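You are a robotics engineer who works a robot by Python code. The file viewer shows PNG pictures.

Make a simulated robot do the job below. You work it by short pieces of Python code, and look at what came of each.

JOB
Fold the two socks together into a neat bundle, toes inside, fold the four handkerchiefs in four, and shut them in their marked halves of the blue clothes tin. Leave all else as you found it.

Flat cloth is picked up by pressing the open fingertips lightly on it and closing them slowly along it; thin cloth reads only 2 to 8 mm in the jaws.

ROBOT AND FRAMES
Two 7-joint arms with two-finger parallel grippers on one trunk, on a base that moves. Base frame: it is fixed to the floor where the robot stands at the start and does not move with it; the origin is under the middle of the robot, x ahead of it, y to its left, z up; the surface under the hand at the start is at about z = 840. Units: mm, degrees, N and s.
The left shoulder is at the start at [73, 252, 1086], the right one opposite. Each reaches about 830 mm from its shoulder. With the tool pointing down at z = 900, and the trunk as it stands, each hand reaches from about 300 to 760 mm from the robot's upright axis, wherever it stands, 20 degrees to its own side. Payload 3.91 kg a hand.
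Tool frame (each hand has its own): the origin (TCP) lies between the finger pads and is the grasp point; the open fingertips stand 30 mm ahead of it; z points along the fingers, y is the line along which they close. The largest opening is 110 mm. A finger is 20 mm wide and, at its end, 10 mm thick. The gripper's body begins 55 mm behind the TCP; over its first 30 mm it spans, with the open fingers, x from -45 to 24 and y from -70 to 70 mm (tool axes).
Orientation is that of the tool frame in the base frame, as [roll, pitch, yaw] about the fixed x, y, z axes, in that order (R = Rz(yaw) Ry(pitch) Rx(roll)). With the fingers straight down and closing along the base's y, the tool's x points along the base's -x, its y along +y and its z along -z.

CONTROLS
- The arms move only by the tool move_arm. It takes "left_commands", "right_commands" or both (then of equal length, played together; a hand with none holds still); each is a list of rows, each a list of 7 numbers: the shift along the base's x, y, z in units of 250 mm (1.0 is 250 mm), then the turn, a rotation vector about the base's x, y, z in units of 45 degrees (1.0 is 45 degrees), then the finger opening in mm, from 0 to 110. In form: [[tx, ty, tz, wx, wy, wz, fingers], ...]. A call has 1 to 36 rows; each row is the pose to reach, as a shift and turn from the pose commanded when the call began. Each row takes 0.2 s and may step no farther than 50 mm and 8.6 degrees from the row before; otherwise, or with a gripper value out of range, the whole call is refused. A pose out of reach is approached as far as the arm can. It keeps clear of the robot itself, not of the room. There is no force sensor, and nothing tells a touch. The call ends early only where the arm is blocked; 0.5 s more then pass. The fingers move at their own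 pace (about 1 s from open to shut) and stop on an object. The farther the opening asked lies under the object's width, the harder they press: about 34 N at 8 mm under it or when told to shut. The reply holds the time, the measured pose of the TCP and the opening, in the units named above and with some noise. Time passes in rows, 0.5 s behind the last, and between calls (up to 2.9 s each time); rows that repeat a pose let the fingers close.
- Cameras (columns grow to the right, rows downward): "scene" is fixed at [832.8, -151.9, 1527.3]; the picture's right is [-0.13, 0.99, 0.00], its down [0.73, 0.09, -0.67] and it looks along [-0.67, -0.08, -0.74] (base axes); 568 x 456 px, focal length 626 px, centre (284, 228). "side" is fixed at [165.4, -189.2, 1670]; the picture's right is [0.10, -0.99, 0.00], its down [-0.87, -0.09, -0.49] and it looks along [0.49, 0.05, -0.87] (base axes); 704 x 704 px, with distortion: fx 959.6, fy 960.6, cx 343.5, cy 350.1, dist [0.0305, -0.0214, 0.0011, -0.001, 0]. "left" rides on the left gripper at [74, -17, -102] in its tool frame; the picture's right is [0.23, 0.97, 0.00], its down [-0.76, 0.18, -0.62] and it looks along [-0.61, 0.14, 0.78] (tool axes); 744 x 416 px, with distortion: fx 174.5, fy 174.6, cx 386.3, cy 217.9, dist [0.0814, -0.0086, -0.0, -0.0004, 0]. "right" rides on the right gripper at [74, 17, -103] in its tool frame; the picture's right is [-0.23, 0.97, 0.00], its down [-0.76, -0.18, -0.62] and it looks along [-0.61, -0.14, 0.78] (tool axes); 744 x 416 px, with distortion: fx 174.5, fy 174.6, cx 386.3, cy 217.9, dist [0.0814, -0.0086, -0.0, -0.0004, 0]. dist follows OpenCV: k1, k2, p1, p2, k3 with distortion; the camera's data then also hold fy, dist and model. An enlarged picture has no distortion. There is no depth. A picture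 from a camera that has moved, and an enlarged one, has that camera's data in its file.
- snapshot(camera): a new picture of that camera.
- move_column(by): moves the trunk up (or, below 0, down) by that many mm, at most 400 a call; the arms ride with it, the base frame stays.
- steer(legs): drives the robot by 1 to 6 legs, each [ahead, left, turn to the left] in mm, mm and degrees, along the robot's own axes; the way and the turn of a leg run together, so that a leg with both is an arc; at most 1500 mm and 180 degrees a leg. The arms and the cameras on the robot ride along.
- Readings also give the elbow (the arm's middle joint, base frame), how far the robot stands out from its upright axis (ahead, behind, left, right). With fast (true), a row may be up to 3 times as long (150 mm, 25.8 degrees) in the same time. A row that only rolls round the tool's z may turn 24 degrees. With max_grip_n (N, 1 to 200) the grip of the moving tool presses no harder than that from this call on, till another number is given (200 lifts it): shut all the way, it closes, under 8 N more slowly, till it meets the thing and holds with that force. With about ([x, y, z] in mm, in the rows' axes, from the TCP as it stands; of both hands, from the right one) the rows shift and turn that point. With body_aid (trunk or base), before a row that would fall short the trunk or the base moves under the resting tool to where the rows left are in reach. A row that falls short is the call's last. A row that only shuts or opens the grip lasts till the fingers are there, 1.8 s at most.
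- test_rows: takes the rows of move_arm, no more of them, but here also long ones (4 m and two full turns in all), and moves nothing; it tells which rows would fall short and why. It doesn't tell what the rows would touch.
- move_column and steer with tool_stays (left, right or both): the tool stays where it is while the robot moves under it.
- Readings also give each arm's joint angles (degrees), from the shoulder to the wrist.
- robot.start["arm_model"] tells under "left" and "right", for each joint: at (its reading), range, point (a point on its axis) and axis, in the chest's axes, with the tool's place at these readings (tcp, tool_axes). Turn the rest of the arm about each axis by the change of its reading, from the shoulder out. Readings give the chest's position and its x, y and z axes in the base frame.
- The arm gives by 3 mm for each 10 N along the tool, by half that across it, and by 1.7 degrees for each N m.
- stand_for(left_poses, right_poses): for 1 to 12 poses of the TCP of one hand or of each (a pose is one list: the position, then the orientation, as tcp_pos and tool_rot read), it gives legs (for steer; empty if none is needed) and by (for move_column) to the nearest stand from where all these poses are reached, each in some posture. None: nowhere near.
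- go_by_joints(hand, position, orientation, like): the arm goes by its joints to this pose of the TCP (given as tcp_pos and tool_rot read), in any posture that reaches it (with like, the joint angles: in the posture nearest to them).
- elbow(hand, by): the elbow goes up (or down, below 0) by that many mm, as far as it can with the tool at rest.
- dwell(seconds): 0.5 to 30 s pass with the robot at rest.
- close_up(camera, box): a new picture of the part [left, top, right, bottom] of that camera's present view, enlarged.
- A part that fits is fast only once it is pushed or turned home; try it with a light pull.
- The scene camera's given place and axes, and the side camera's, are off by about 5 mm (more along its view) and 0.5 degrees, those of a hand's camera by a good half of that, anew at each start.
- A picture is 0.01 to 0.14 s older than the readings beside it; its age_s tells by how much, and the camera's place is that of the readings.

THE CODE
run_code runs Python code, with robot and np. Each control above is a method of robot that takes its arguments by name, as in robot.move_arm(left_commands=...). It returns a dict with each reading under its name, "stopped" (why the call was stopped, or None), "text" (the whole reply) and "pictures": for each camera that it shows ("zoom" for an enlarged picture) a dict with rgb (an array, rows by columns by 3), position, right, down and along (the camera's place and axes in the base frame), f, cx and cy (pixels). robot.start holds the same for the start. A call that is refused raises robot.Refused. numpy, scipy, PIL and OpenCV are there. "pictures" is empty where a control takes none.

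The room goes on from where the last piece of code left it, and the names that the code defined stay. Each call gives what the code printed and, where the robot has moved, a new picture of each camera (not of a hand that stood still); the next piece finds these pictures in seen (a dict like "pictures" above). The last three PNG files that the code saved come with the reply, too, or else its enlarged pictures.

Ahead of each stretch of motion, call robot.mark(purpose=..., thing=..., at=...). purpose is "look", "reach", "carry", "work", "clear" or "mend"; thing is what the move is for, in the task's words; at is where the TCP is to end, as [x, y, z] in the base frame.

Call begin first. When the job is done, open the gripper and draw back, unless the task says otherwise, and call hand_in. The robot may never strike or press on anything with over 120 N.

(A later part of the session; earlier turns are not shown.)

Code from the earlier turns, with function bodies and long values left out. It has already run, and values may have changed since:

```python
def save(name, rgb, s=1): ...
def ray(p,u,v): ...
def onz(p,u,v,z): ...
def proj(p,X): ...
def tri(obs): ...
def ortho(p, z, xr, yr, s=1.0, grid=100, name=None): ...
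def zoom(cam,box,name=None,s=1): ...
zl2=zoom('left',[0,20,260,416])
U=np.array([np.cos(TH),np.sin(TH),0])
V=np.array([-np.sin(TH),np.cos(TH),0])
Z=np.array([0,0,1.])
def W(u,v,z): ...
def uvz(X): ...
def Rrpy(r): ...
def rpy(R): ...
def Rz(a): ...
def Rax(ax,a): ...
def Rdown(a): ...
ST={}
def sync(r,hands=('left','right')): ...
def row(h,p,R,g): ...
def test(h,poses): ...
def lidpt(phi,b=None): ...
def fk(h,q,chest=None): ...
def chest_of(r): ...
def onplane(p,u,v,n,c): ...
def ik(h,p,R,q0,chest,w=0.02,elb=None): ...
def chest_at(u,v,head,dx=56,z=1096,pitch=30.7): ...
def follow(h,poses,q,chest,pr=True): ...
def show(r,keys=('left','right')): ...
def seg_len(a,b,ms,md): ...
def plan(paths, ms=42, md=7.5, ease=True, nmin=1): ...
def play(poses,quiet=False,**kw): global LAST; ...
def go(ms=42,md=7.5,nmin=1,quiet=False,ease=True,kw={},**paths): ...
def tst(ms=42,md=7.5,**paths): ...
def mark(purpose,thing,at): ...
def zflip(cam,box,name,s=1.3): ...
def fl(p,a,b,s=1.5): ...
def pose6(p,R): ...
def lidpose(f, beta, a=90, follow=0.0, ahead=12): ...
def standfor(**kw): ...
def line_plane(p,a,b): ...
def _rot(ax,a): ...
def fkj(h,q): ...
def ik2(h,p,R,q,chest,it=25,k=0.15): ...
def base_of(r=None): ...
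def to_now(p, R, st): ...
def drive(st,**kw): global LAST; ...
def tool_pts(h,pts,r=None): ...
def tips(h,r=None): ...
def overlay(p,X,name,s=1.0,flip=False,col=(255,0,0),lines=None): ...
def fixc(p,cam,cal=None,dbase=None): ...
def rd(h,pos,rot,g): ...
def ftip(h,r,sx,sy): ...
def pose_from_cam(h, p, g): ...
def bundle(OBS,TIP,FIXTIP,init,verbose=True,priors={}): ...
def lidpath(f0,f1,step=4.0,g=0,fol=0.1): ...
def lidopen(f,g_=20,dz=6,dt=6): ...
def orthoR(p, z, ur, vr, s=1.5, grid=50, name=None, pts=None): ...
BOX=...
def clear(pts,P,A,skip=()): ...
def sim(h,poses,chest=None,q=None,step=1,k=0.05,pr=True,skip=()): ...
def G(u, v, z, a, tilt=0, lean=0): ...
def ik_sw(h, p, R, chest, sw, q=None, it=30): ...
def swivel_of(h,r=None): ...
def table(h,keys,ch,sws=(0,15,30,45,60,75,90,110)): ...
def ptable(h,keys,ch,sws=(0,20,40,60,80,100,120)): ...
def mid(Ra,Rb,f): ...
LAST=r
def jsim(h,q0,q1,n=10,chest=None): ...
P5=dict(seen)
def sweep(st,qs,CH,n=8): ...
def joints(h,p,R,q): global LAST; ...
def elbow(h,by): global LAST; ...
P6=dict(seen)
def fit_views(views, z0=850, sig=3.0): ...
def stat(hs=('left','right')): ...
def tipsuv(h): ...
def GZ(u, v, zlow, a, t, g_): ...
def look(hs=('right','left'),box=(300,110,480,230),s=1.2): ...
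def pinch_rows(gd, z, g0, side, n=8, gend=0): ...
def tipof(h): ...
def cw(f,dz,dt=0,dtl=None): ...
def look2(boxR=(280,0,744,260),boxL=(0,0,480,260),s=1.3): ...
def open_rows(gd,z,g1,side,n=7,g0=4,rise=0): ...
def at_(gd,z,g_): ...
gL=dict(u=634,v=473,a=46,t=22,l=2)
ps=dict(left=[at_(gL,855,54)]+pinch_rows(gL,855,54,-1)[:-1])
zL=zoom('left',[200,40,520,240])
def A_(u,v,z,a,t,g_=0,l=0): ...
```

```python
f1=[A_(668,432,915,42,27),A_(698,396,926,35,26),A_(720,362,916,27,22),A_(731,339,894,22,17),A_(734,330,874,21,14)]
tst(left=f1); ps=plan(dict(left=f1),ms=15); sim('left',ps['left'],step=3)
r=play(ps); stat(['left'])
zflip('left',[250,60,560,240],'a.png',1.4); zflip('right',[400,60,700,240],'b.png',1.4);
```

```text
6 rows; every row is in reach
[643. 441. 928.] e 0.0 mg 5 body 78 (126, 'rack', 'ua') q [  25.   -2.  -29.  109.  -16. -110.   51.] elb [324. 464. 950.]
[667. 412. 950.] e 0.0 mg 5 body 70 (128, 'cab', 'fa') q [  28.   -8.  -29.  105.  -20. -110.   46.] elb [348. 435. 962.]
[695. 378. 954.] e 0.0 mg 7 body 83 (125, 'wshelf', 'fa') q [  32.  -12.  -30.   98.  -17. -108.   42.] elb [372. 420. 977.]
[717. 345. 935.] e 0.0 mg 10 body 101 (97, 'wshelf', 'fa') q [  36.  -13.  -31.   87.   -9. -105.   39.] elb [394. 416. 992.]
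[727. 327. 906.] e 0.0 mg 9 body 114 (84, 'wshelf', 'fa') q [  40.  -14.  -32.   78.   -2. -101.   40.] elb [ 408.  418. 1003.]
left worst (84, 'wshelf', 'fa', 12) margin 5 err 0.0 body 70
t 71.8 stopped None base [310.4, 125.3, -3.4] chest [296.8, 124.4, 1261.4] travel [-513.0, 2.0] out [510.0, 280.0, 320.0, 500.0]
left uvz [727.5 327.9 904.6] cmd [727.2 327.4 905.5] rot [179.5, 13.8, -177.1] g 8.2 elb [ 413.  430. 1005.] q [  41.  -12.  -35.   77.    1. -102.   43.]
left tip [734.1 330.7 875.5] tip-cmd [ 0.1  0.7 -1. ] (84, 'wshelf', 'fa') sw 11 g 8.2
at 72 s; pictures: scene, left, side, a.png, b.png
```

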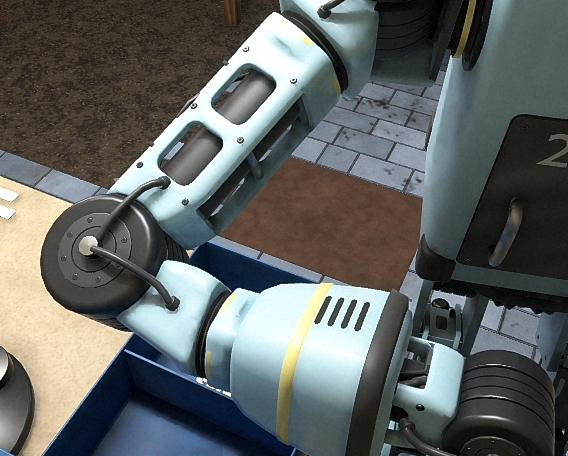

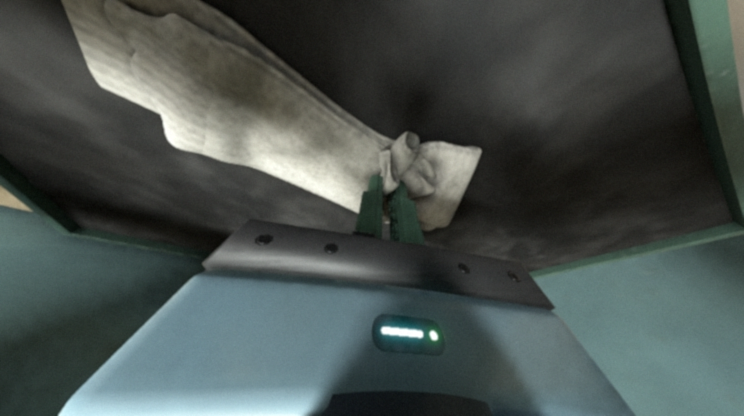

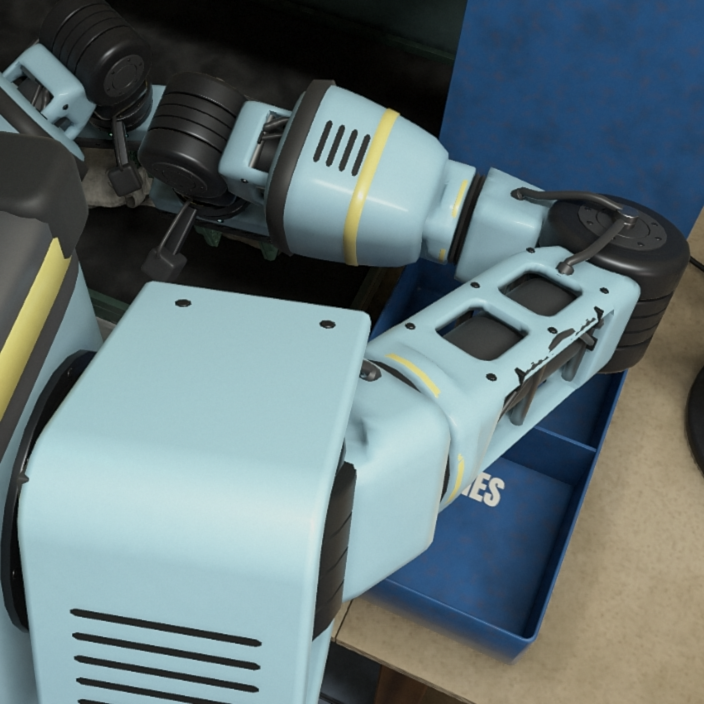

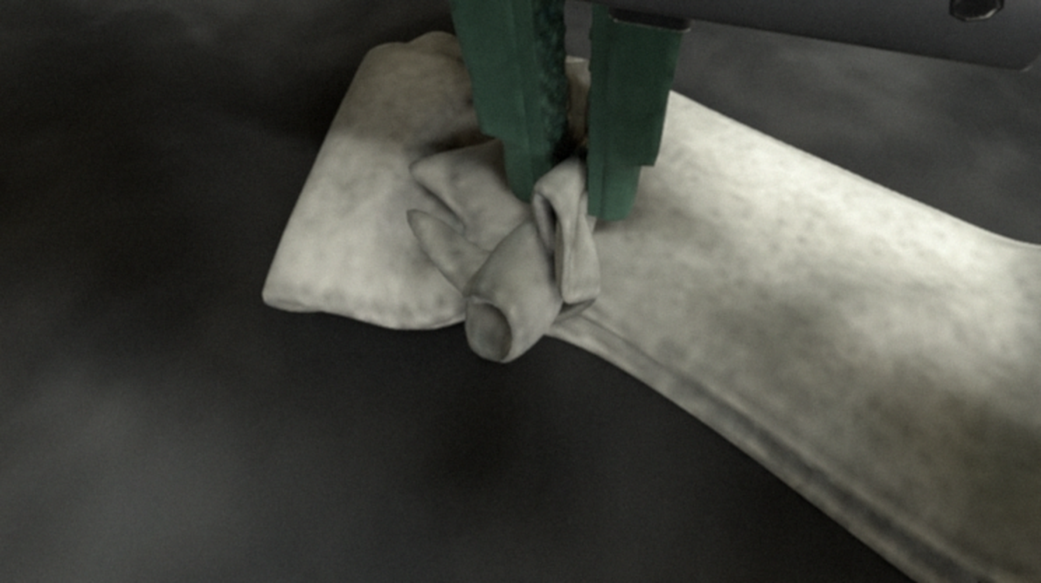

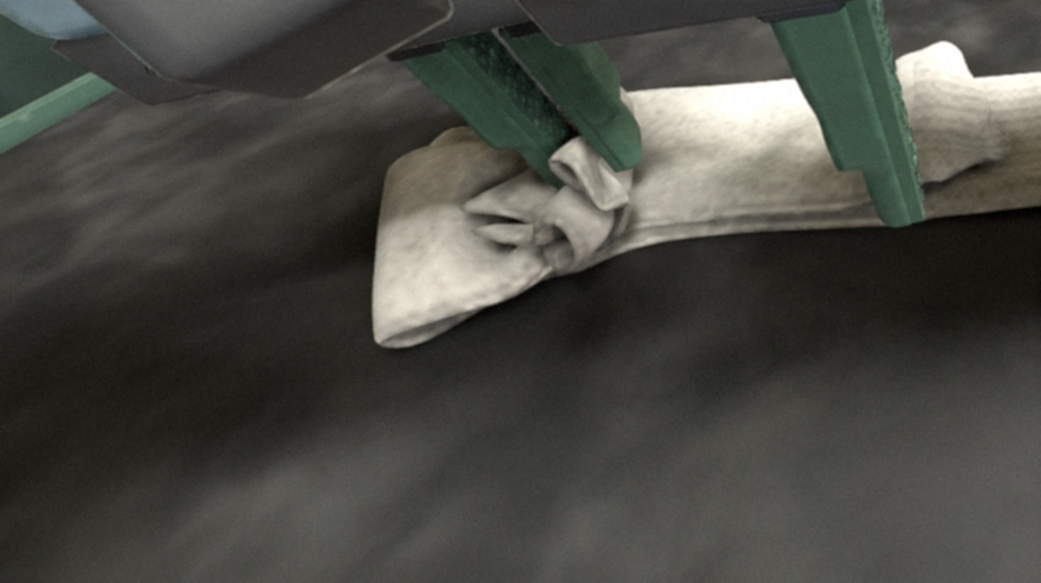

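```python
e1=dict(u=734,v=330,a=21,t=14)
rows=open_rows(e1,874,36,+1,n=4,g0=8,rise=-3)
p,R,g_=rows[-1]; fw=-R.as_matrix()[:,1]
rows+=[(p+fw*d+Z*dz,R,g_) for d,dz in [(7,-2),(15,-3),(23,-3),(31,-2),(36,6),(34,22),(24,42)]]
r=play(dict(left=rows)); stat(['left'])
zL=zflip('left',[150,30,600,240],'a.png',1.4); zR=zflip('right',[340,60,700,240],'b.png',1.4);
orthoR(fixc(zL,'left'),866,(620,840),(140,460),3,20,'c.png',tipsuv('left'));
```

```text
t 74.5 stopped None base [310.4, 125.2, -3.4] chest [296.5, 124.3, 1261.6] travel [-513.0, 2.0] out [520.0, 280.0, 320.0, 510.0]
left uvz [740.7 294.5 940.7] cmd [740.8 291.9 944.5] rot [-179.8, 15.1, -178.7] g 36.0 elb [ 448.  444. 1038.] q [  51.  -10.  -46.   75.   13. -102.   52.]
left tip [748.1 297.  911.7] tip-cmd [ 0.5  2.5 -3.7] (61, 'wshelf', 'fa') sw 25 g 36.0
at 74 s; pictures: scene, left, side, a.png, b.png, c.png
```

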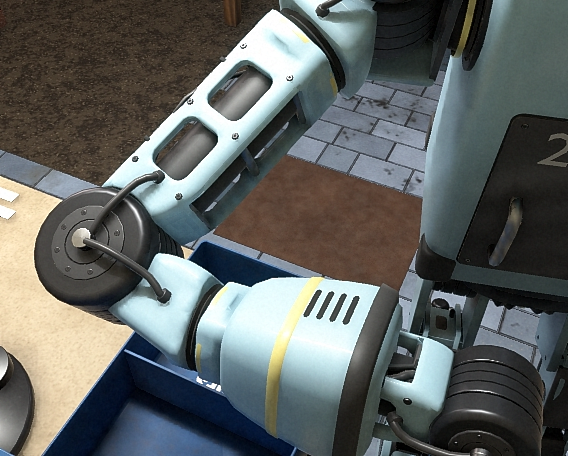

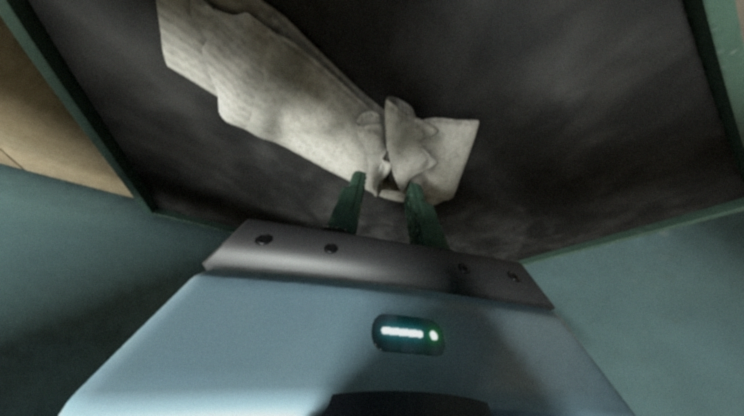

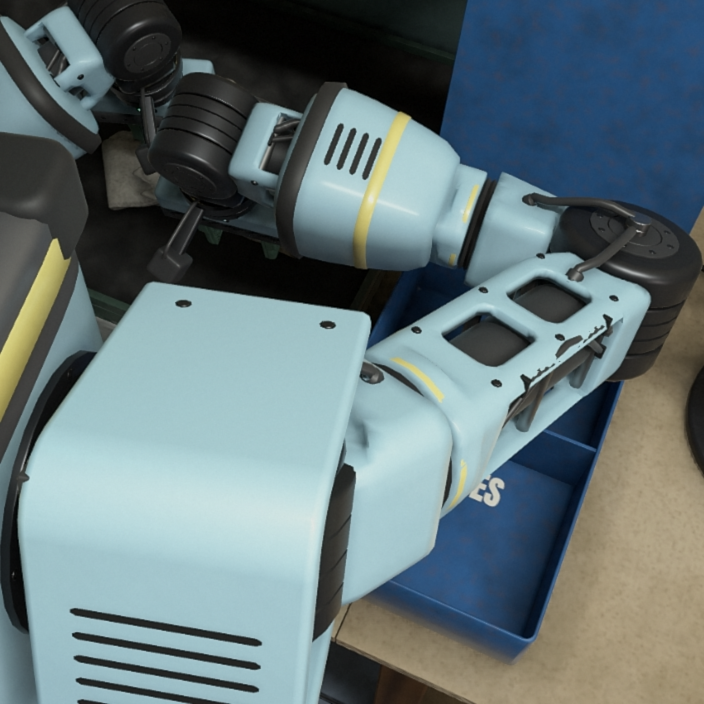

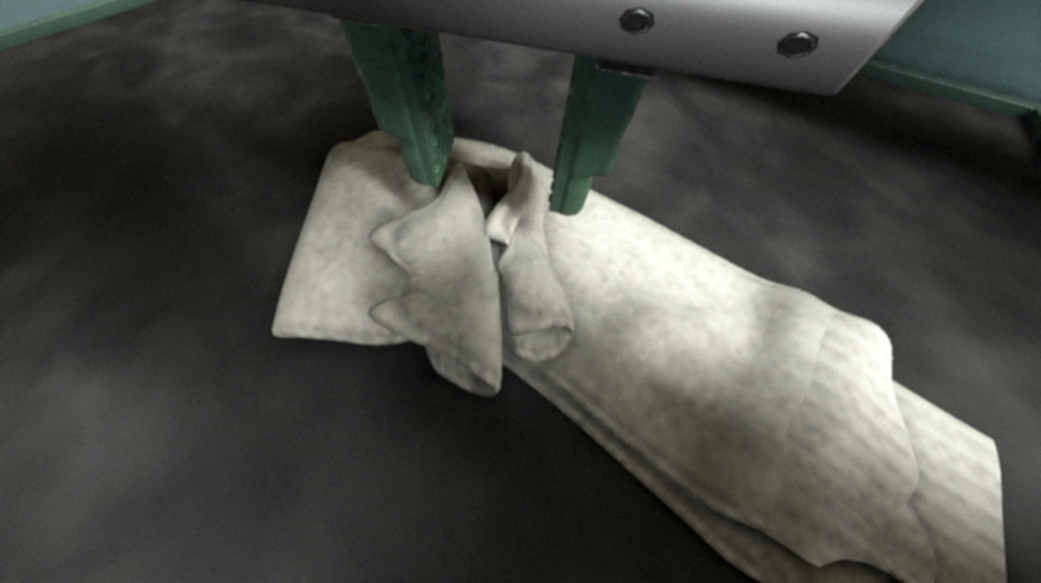

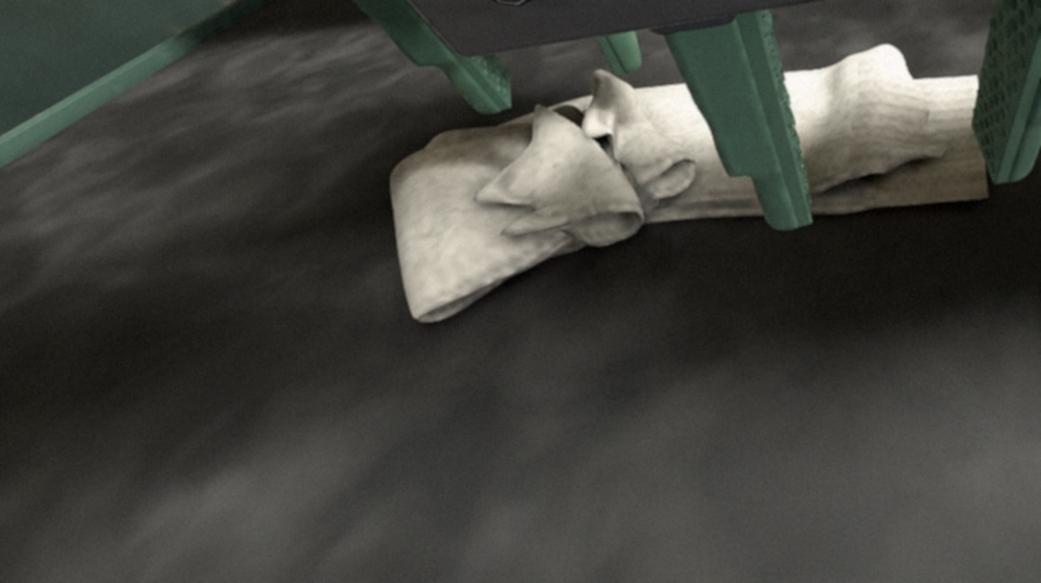

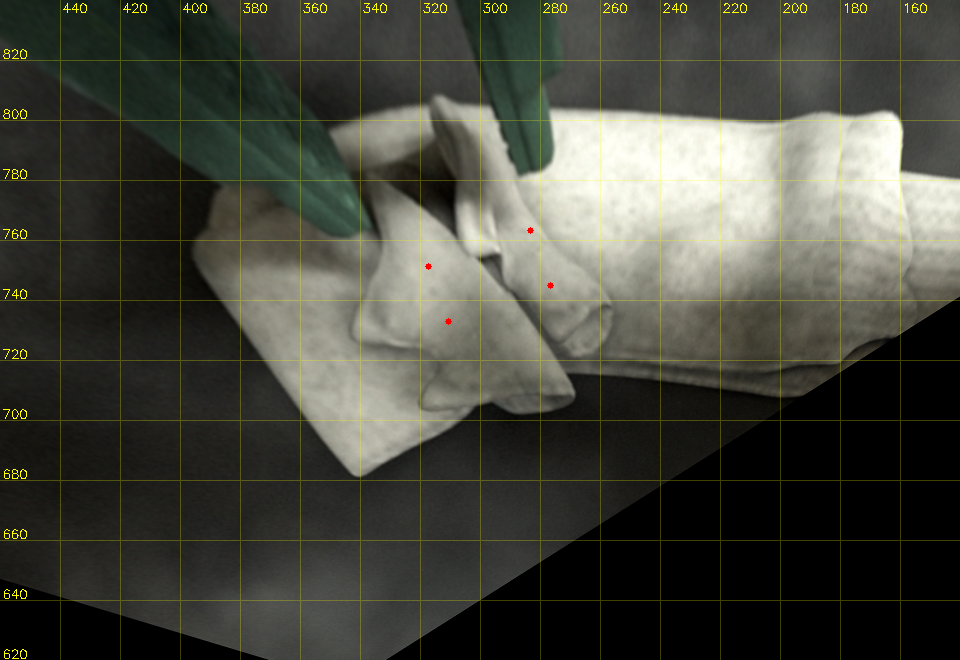

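```python
show(LAST); stat()
orthoR(fixc(zR,'right'),862,(620,840),(100,420),3,20,'a.png',tipsuv('right'))
sn=robot.snapshot(camera='left')['pictures']['left']
orthoR(fixc(sn,'left'),862,(620,840),(100,420),3,20,'b.png',tipsuv('left'));
```

```text
t 74.5 stopped None base [310.4, 125.2, -3.4] chest [296.5, 124.3, 1261.6] travel [-513.0, 2.0] out [520.0, 280.0, 320.0, 510.0]
left uvz [740.7 294.5 940.7] cmd [740.8 291.9 944.5] rot [-179.8, 15.1, -178.7] g 36.0 elb [ 448.  444. 1038.] q [  51.  -10.  -46.   75.   13. -102.   52.]
right uvz [661.9 175.1 944. ] cmd [660.3 176.9 944. ] rot [177.8, 15.1, 169.3] g 46.4 elb [ 608. -147. 1125.] q [ 67.  39. -81. 121.  50. -90.  86.]
left tip [748.1 297.  911.7] tip-cmd [ 0.5  2.5 -3.7] (61, 'wshelf', 'fa') sw 25 g 36.0
right tip [669.5 177.3 915.1] tip-cmd [ 1.5 -0.7  0.1] (29, 'fan', 'ua') sw 76 g 46.4
at 74 s; pictures: a.png, b.png
```

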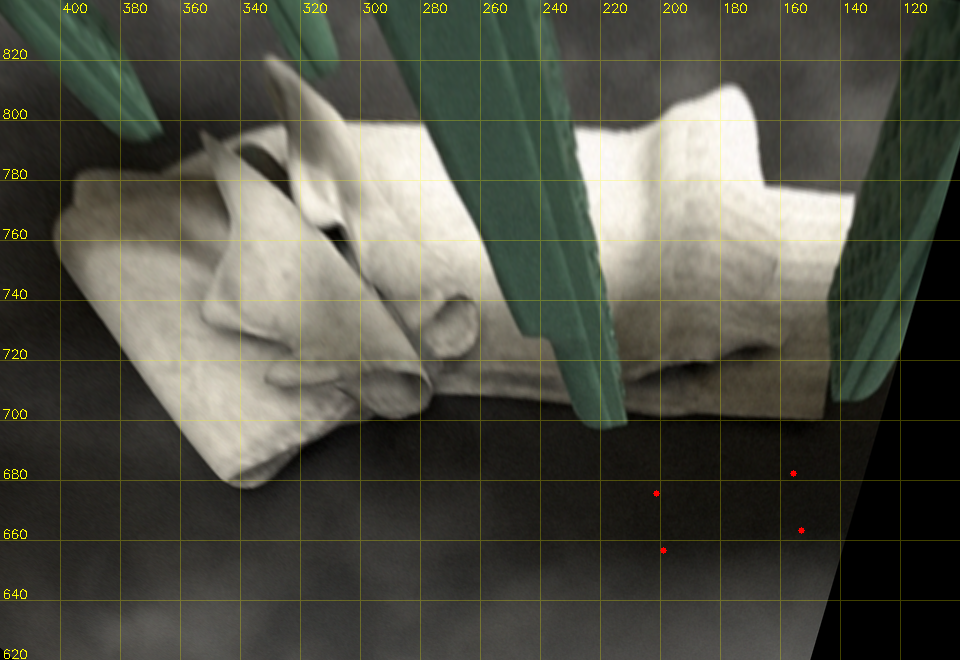

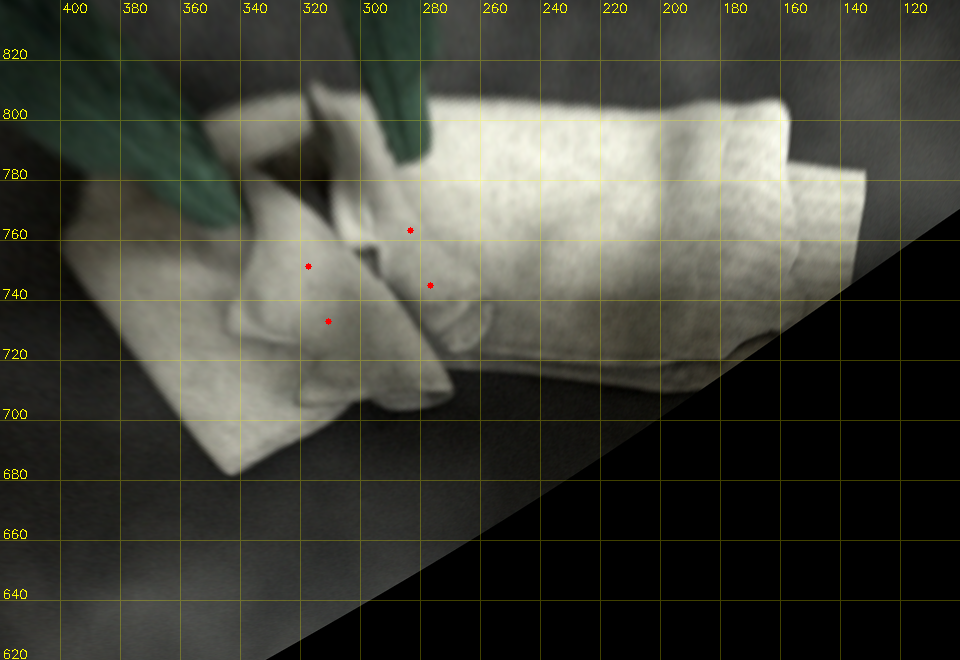

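```python
def hand_spheres(h,p,R,g_=60):
    A=R.as_matrix(); cy=-17 if h=='left' else 17
    S=[([x,y,z],24) for y in (-52,-18,18,52) for x,z in ((2,-72),(2,-100))]+[([-28,0,-75],22),([0,0,-135],46),([0,0,-190],62),([80,cy,-108],24),([48,cy*.6,-125],14)]
    S+=[([0,s*(g_/2+7),z],13) for s in (-1,1) for z in (18,-10,-38)]
    return np.array([p+A@np.array(s[0],float) for s in S]),np.array([s[1] for s in S])
def hh(a,b):
    Xa,ra=hand_spheres('left',*a);Xb,rb=hand_spheres('right',*b)
    return round(float((np.linalg.norm(Xa[:,None]-Xb[None],axis=2)-ra[:,None]-rb[None]).min()))
def hhmin(ps):
    n=len(next(iter(ps.values()))); return [hh(ps['left'][i] if 'left' in ps else ST['left'],ps['right'][i] if 'right' in ps else ST['right']) for i in range(n)]
print('now',hh(ST['left'],ST['right']))
wL=A_(735,520,925,22,28,40)
ps=plan(dict(left=[A_(748,350,918,21,17,40),wL]),ms=30); sim('left',ps['left'],step=2); print(hhmin(ps))
```

```text
now -20
[741. 307. 946.] e 0.0 mg 11 body 158 (59, 'wshelf', 'fa') q [  51.   -9.  -45.   76.   14. -104.   53.] elb [ 449.  452. 1039.]
[738. 363. 950.] e 0.0 mg 11 body 168 (70, 'wshelf', 'fa') q [  50.   -1.  -44.   84.   15. -104.   51.] elb [ 436.  495. 1028.]
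[732. 419. 952.] e 0.0 mg 13 body 184 (53, 'rack', 'ua') q [  47.    7.  -42.   91.   16. -102.   49.] elb [ 417.  537. 1019.]
[726. 474. 955.] e 0.0 mg 16 body 204 (14, 'rack', 'ua') q [ 45.  14. -40.  96.  17. -99.  46.] elb [ 394.  576. 1015.]
[722. 515. 956.] e 0.0 mg 19 body 220 (-12, 'rack', 'ua') q [ 44.  19. -38.  99.  18. -96.  45.] elb [ 377.  602. 1015.]
left worst (-12, 'rack', 'ua', 8) margin 11 err 0.0 body 158
[-11, 11, 36, 62, 88, 115, 141, 168, 181]
at 74 s; pictures: none, as the robot has not moved
```

```python
wL=A_(738,500,925,24,28,40)
mark('clear','the socks',wL[0])
r=go(left=[A_(748,350,918,21,17,40),A_(742,420,922,22,24,40)],ms=30); stat()
r=elbow('left',-35)
gR=dict(u=751,v=171,a=-6,t=20,l=-2)
pl=[wL,wL]; pr_=[at_(dict(gR,u=745),885,46),at_(gR,868,46)]
ps=plan(dict(left=pl,right=pr_),ms=25); sim('left',ps['left'],step=2); sim('right',ps['right'],step=2); print(hhmin(ps))
zR=zoom('right',[340,60,700,240]); orthoR(fixc(zR,'right'),860,(620,840),(100,420),3,20,'a.png',tipsuv('right'));
```

```text
t 76.2 stopped None base [310.5, 125.2, -3.4] chest [296.7, 124.4, 1261.6] travel [-513.0, 2.0] out [530.0, 280.0, 340.0, 500.0]
left uvz [730.5 416.6 952.1] cmd [730.7 415.4 953.5] rot [179.6, 23.6, -176.3] g 40.0 elb [ 412.  530. 1012.] q [  46.    6.  -42.   92.   12. -102.   48.]
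left tip [741.6 421.3 924.6] tip-cmd [-0.4  1.3 -1.5] (60, 'rack', 'ua') sw 29 g 40.0
right tip [668.7 177.9 912.9] tip-cmd [ 0.7 -0.1 -2.1] (36, 'fan', 'ua') sw 76 g 46.4
t 77.3 stopped None base [310.5, 125.3, -3.4] chest [297.3, 124.5, 1261.0] travel [-513.0, 2.0] out [530.0, 280.0, 310.0, 500.0]
left uvz [730.9 416.3 952.1] cmd [730.7 415.4 953.5] rot [179.6, 23.8, -176.1] g 40.0 elb [398. 477. 991.] q [  40.   -3.  -30.   92.   -2. -103.   36.]
swivel 13
[730. 429. 954.] e 0.0 mg 12 body 134 (97, 'wshelf', 'fa') q [  39.   -2.  -29.   94.   -1. -103.   36.] elb [394. 485. 989.]
[726. 477. 956.] e 0.0 mg 14 body 147 (77, 'rack', 'ua') q [  38.    3.  -26.   97.    1. -101.   34.] elb [381. 513. 984.]
[725. 494. 956.] e 0.0 mg 15 body 152 (67, 'rack', 'ua') q [  37.    5.  -25.   98.    1. -100.   33.] elb [377. 523. 983.]
left worst (67, 'rack', 'ua', 4) margin 12 err 0.0 body 134
[673. 176. 939.] e 0.0 mg 24 body 207 (37, 'fan', 'ua') q [ 68.  38. -81. 118.  49. -91.  87.] elb [ 612. -139. 1123.]
[718. 172. 923.] e 0.0 mg 27 body 247 (41, 'fan', 'ua') q [ 67.  37. -81. 110.  45. -88.  90.] elb [ 611. -134. 1119.]
[741. 171. 900.] e 0.0 mg 31 body 256 (30, 'lid2', 'fa') q [ 66.  36. -81. 104.  43. -84.  90.] elb [ 609. -128. 1111.]
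right worst (30, 'lid2', 'fa', 4) margin 24 err 0.0 body 207
[97, 122, 142, 160, 162]
at 77 s; pictures: scene, left, side, a.png
```

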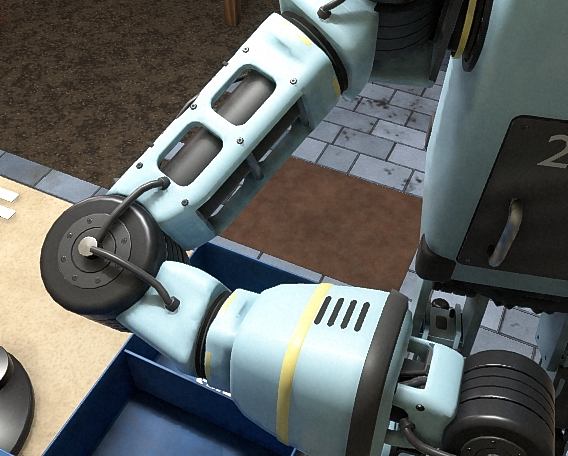

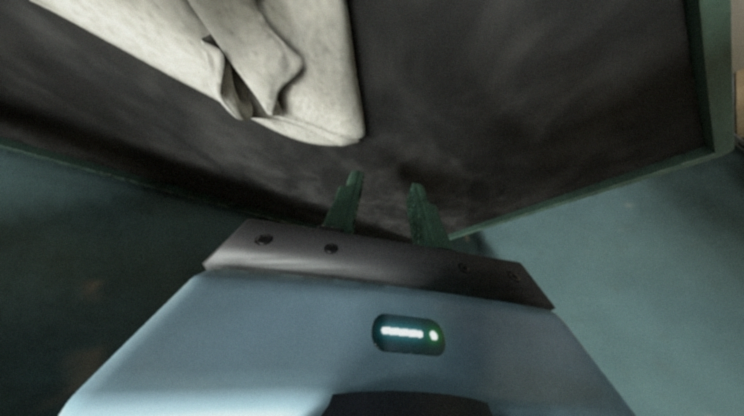

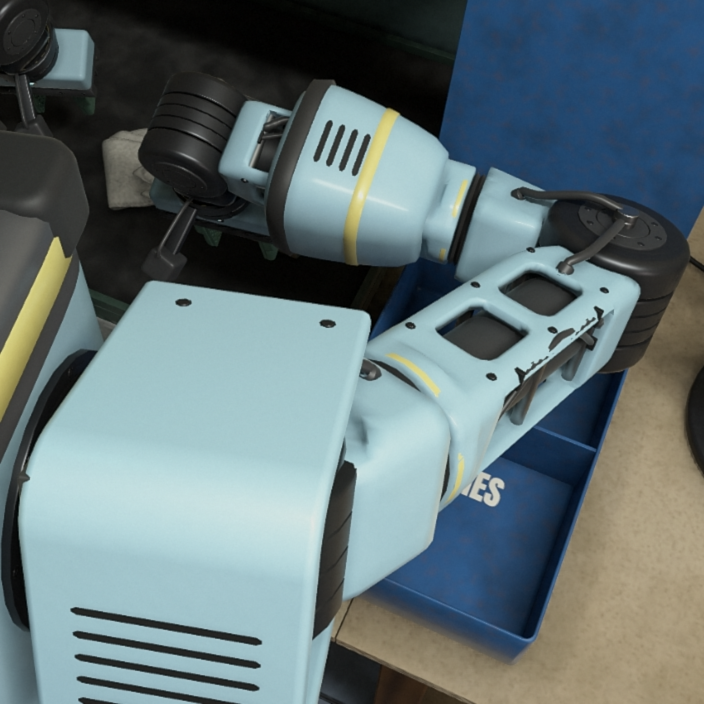

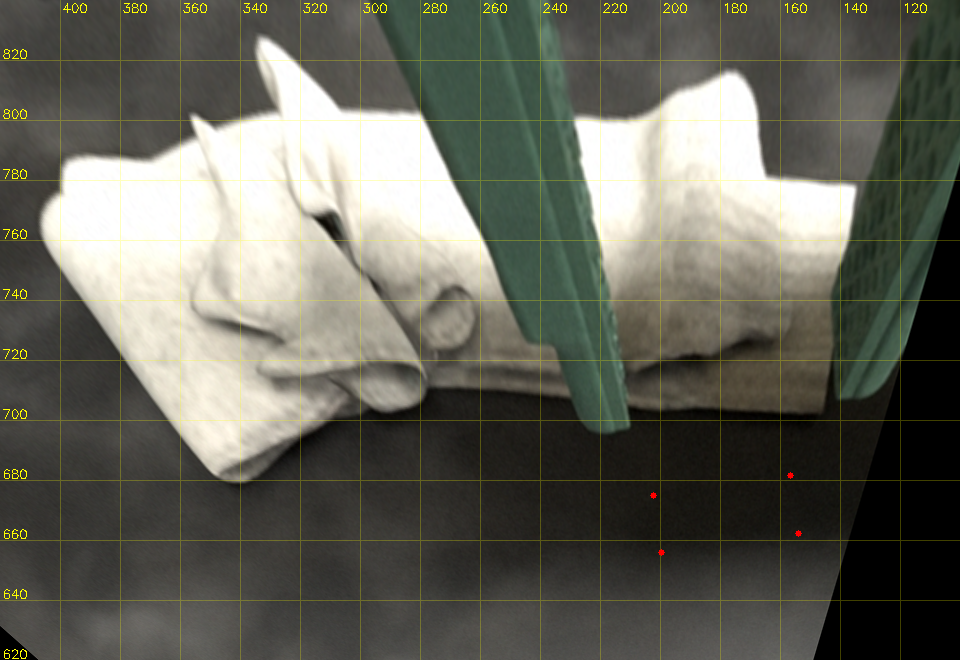

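```python
gN=dict(u=732,v=365,a=35,t=16,l=11)   # tip centre; the near corner is 9 mm nearer
wL=A_(725,535,925,18,28,40)
pl=[A_(735,480,925,20,26,40),wL,wL]; pr_=[A_(700,270,915,20,16,42,5),at_(gN,900,42),at_(gN,876,42)]
ps=plan(dict(left=pl,right=pr_),ms=28); sim('left',ps['left'],step=0); qr=sim('right',ps['right'],step=3); print(hhmin(ps))
f2=[A_(741,350,860,35,16,0,11),A_(742,342,900,33,16,0,8),A_(746,310,935,26,16,0,2),A_(749,262,946,15,16,0,-5),A_(747,218,930,4,16,0,-11),A_(745,194,902,-3,16,0,-15),A_(744,187,880,-6,16,0,-16)]
sim('right',f2,q=qr); print([hh(wL,x) for x in f2])
```

```text
left worst (37, 'rack', 'ua', 8) margin 12 err 0.0 body 134
[665. 191. 944.] e 0.0 mg 23 body 203 (52, 'fan', 'ua') q [ 69.  35. -82. 118.  50. -92.  85.] elb [ 618. -123. 1124.]
[692. 271. 946.] e 0.0 mg 23 body 241 (51, 'lid3', 'ua') q [ 74.  21. -84. 102.  51. -92.  75.] elb [ 636.  -40. 1131.]
[717. 350. 934.] e 0.0 mg 28 body 236 (59, 'lid4', 'ua') q [ 76.   7. -88.  83.  50. -87.  61.] elb [ 631.   43. 1140.]
[722. 365. 907.] e 0.0 mg 26 body 226 (69, 'lid3', 'ua') q [ 75.   3. -90.  76.  49. -84.  57.] elb [ 623.   62. 1131.]
right worst (51, 'lid3', 'ua', 3) margin 22 err 0.0 body 203
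[78, 71, 65, 55, 43, 33, 23, 20, 23]
[731. 350. 891.] e 0.0 mg 28 body 229 (64, 'lid3', 'ua') q [ 74.   5. -90.  76.  48. -81.  56.] elb [ 623.   50. 1124.]
[733. 341. 931.] e 0.0 mg 31 body 241 (55, 'lid4', 'ua') q [ 76.   9. -87.  82.  52. -84.  57.] elb [ 634.   30. 1140.]
[738. 307. 967.] e 0.0 mg 29 body 261 (48, 'lid4', 'ua') q [ 77.  17. -82.  91.  56. -86.  61.] elb [ 642.  -15. 1148.]
[742. 257. 977.] e 0.0 mg 31 body 266 (30, 'lid4', 'fa') q [ 74.  27. -78. 100.  57. -84.  69.] elb [ 637.  -75. 1144.]
[739. 212. 961.] e 0.0 mg 35 body 263 (27, 'lid4', 'fa') q [ 69.  36. -75. 107.  55. -80.  77.] elb [ 619. -128. 1130.]
[737. 187. 933.] e 0.0 mg 35 body 262 (20, 'fan', 'ua') q [ 64.  41. -75. 109.  50. -74.  82.] elb [ 600. -157. 1116.]
[735. 180. 910.] e 0.0 mg 36 body 261 (17, 'fan', 'ua') q [ 61.  41. -75. 108.  47. -71.  85.] elb [ 592. -162. 1107.]
right worst (17, 'fan', 'ua', 6) margin 28 err 0.0 body 229
[34, 41, 72, 125, 173, 203, 212]
at 77 s; pictures: none, as the robot has not moved
```

```python
f5=fixc(P5['left'],'left')
print([uvz(onplane(f5,a,b,V,-381)).round() for a,b in [(317,185),(330,200),(352,110),(372,150),(340,155)]])
f6=fixc(P6['right'],'right'); print([uvz(onplane(f6,a,b,U,uu)).round() for uu in (680,700,720) for a,b in [(45,320),(10,280)]])
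print([uvz(onplane(fixc(zl2,'left'),a/1.3,b/1.3,U,uu)).round() for uu in (680,700,720) for a,b in [(86,240)]])
mark('reach','folded end of the socks',at_(gN,858,42)[0])
r=play(ps); stat()
zR=zflip('right',[280,70,520,240],'a.png',1.3); orthoR(fixc(zR,'right'),864,(660,820),(280,440),4,20,'b.png',tipsuv('right'));
```

```text
[array([ 663., -381., 1204.]), array([ 712., -381., 1235.]), array([ 658., -381.,  891.]), array([ 768., -381., 1021.]), array([ 684., -381., 1082.])]
[array([ 680., -100., 1039.]), array([ 680., -225.,  989.]), array([ 700., -193., 1039.]), array([ 700., -350.,  976.]), array([ 720., -287., 1039.]), array([ 720., -476.,  964.])]
[array([ 680., -241., 1029.]), array([ 700., -258., 1016.]), array([ 720., -276., 1003.])]
t 79.6 stopped None base [310.5, 125.2, -3.4] chest [296.3, 124.4, 1261.7] travel [-513.0, 2.0] out [540.0, 280.0, 360.0, 310.0]
left uvz [712.2 531.3 954.8] cmd [711.6 530.6 956.2] rot [179.3, 27.6, 179.9] g 40.0 elb [359. 550. 981.] q [ 35.  10. -21. 101.   7. -98.  25.]
right uvz [722.8 365.1 905.9] cmd [722.1 365.  907.1] rot [-169.3, 15.6, -163.5] g 42.2 elb [ 621.   63. 1131.] q [ 75.   3. -90.  75.  49. -83.  57.]
left tip [725.3 536.  928.2] tip-cmd [ 0.3  1.  -1.5] (40, 'rack', 'ua') sw 19 g 40.0
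right tip [732.5 365.1 877.5] tip-cmd [ 0.5  0.1 -1.2] (71, 'lid3', 'ua') sw 77 g 42.2
at 80 s; pictures: scene, right, left, side, a.png, b.png
```

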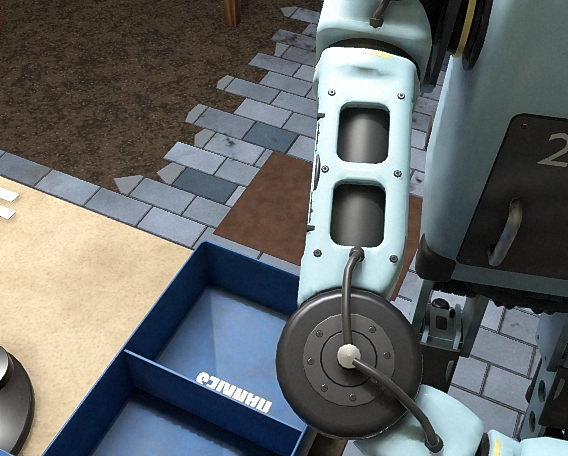

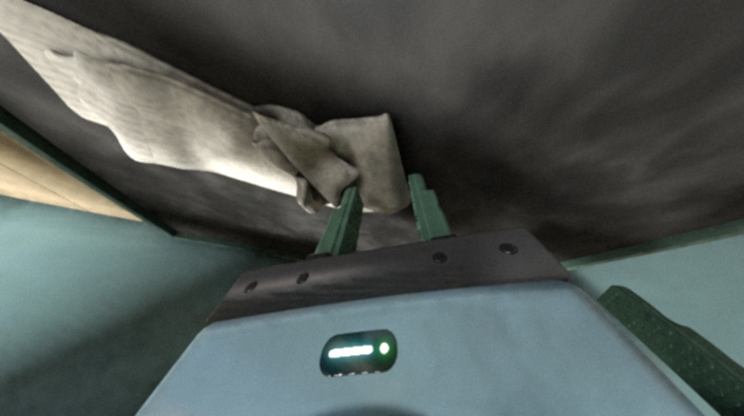

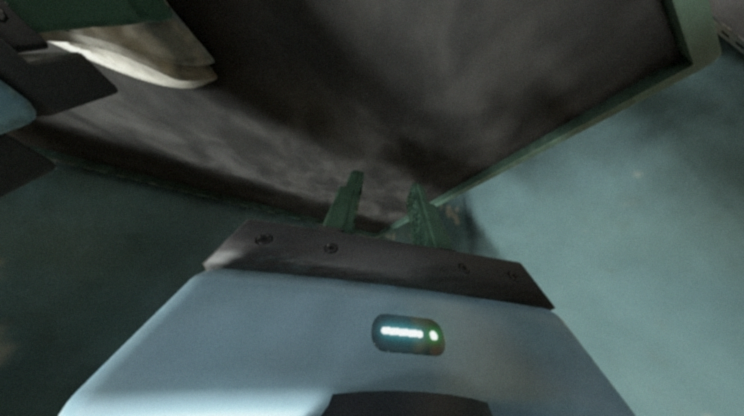

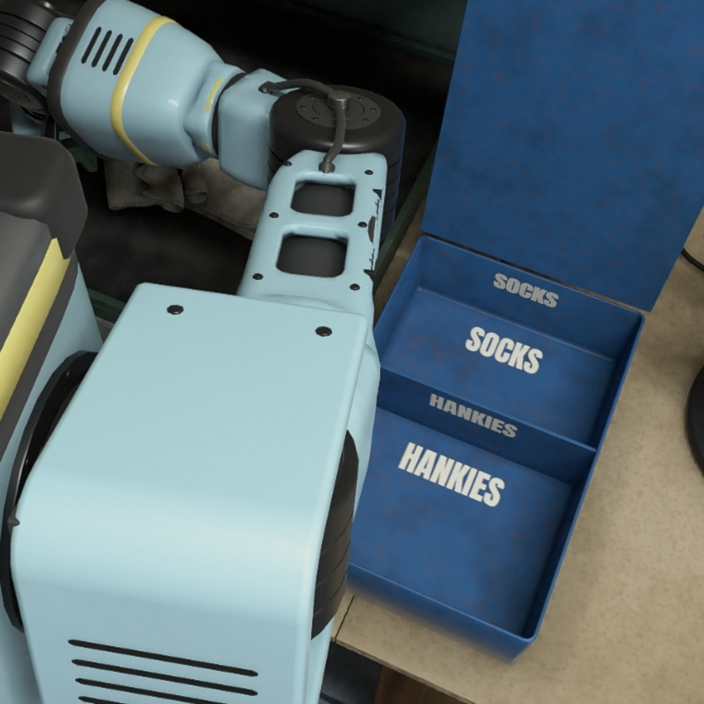

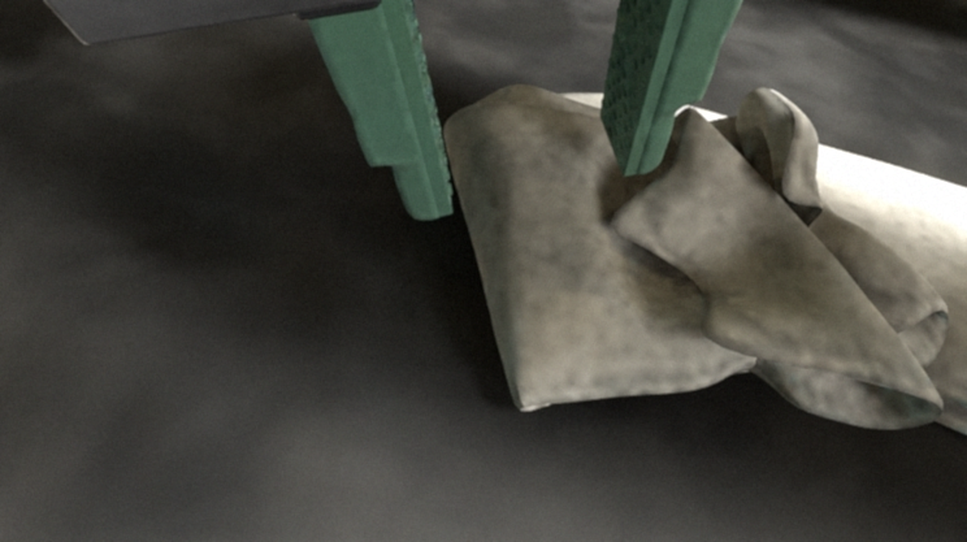

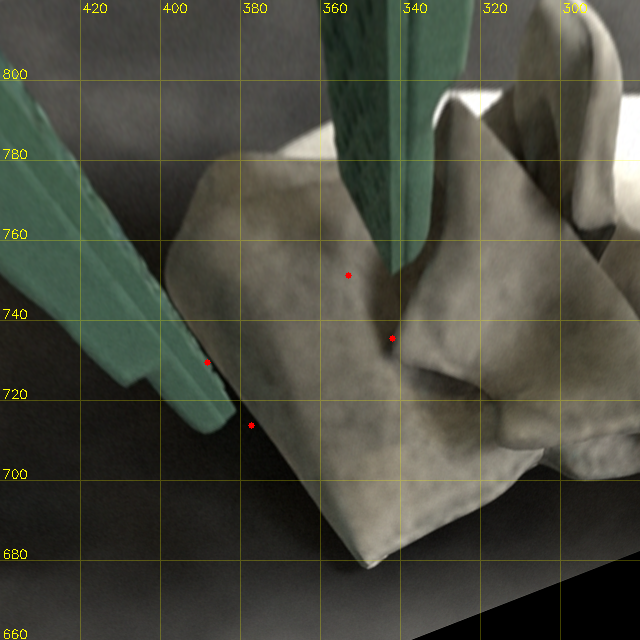

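```python
BOX['fan']=([655,-520,840],[800,-235,1240])
gN=dict(u=728.5,v=370,a=35,t=16,l=11)
r=play(dict(right=[at_(gN,z,42) for z in (871,863,857,854)])); stat(['right'])
zR=zflip('right',[310,100,480,230],'a.png',1.3);
```

```text
t 81.0 stopped None base [310.4, 125.2, -3.4] chest [295.8, 124.2, 1261.8] travel [-513.0, 2.0] out [540.0, 280.0, 360.0, 310.0]
right uvz [719.5 370.1 885.7] cmd [718.6 370.  885.1] rot [-169.3, 15.7, -163.5] g 41.8 elb [ 614.   70. 1121.] q [ 73.   2. -90.  72.  48. -81.  56.]
right tip [729.2 370.1 857.3] tip-cmd [0.7 0.1 0.6] (77, 'lid3', 'ua') sw 76 g 41.8
at 81 s; pictures: scene, right, side, a.png
```

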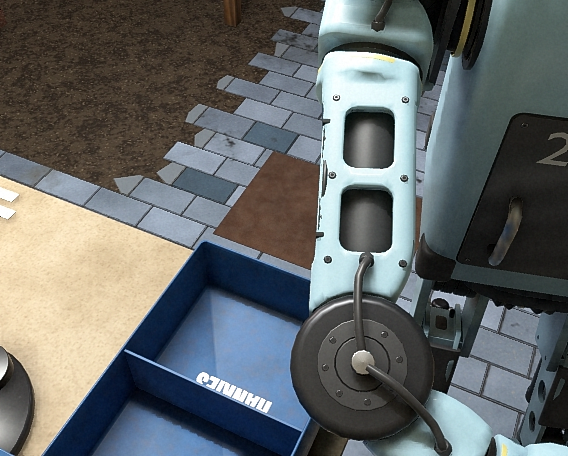

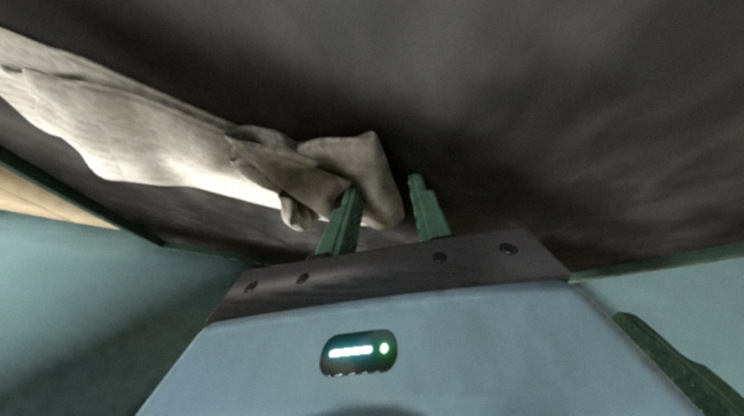

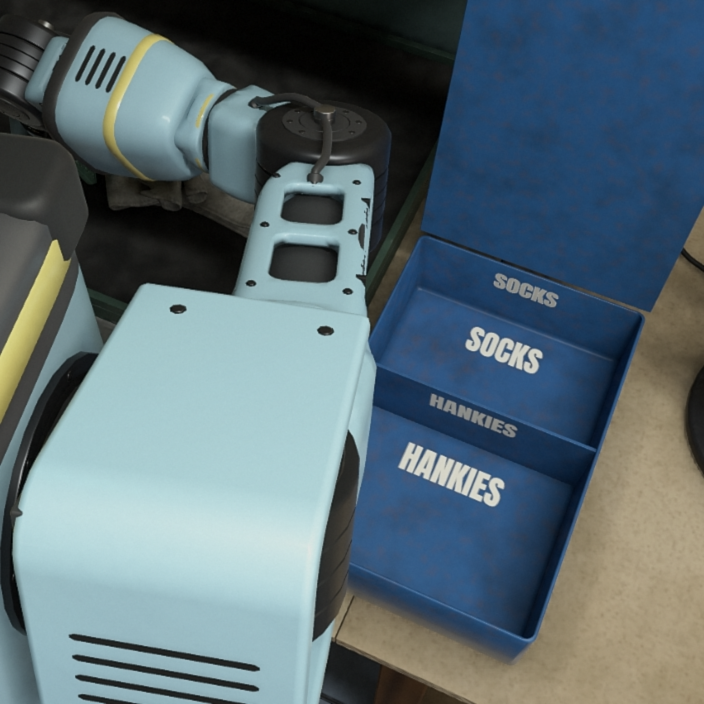

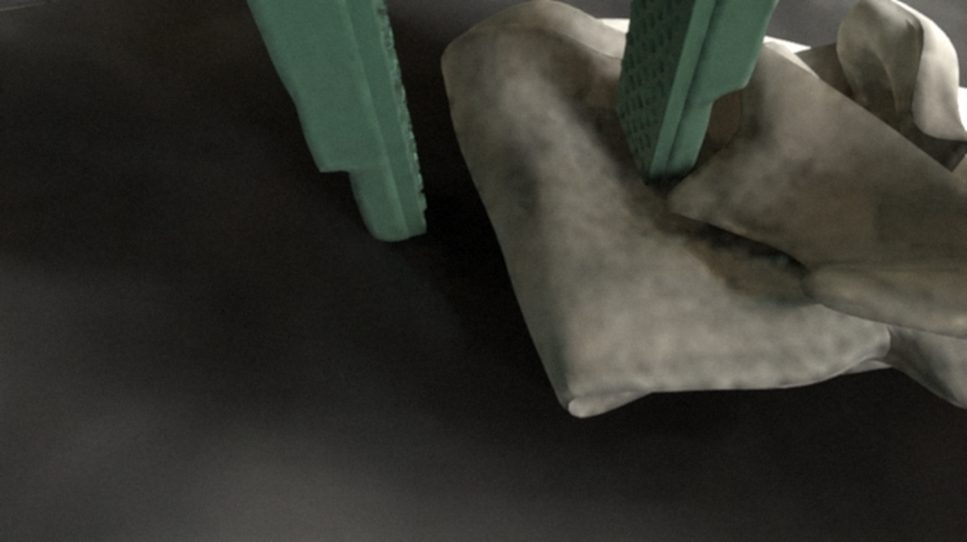

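```python
mark('work','roll the socks into a bundle, toes inside',f2[-1][0])
rows=pinch_rows(gN,853,42,-1,n=6)[:-1]
r=play(dict(right=rows)); stat(['right'])
zR=zflip('right',[310,100,480,230],'a.png',1.3)
t0_=tipof('right'); print(t0_)
if LAST['right_grip_width']>4:
    r=go(right=[A_(t0_[0],t0_[1],866,35,16,0,11),A_(741,345,897,33,16,0,8)],ms=13); stat(['right'])
    zR=zflip('right',[200,40,500,240],'b.png',1.3)
```

```text
t 82.8 stopped None base [310.4, 125.3, -3.4] chest [296.2, 124.6, 1261.7] travel [-513.0, 2.0] out [540.0, 280.0, 360.0, 320.0]
right uvz [728.1 355.9 887.4] cmd [727.9 355.  887.4] rot [-169.1, 15.9, -163.3] g 5.4 elb [ 619.   56. 1121.] q [ 73.   4. -90.  74.  48. -81.  56.]
right tip [737.9 355.9 859.1] tip-cmd [0.1 0.9 0. ] (69, 'lid3', 'ua') sw 77 g 5.4
[737.9 355.  859.1]
t 84.2 stopped None base [310.5, 125.2, -3.4] chest [297.1, 124.4, 1261.2] travel [-513.0, 2.0] out [540.0, 280.0, 360.0, 330.0]
right uvz [733.  344.5 926.3] cmd [731.9 344.  928.3] rot [-171.9, 15.6, -165.3] g 5.3 elb [ 633.   35. 1139.] q [ 76.   8. -87.  80.  52. -84.  57.]
right tip [742.  345.3 897.7] tip-cmd [ 1.   0.3 -2.1] (57, 'lid4', 'ua') sw 77 g 5.3
at 84 s; pictures: scene, right, side, a.png, b.png
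```

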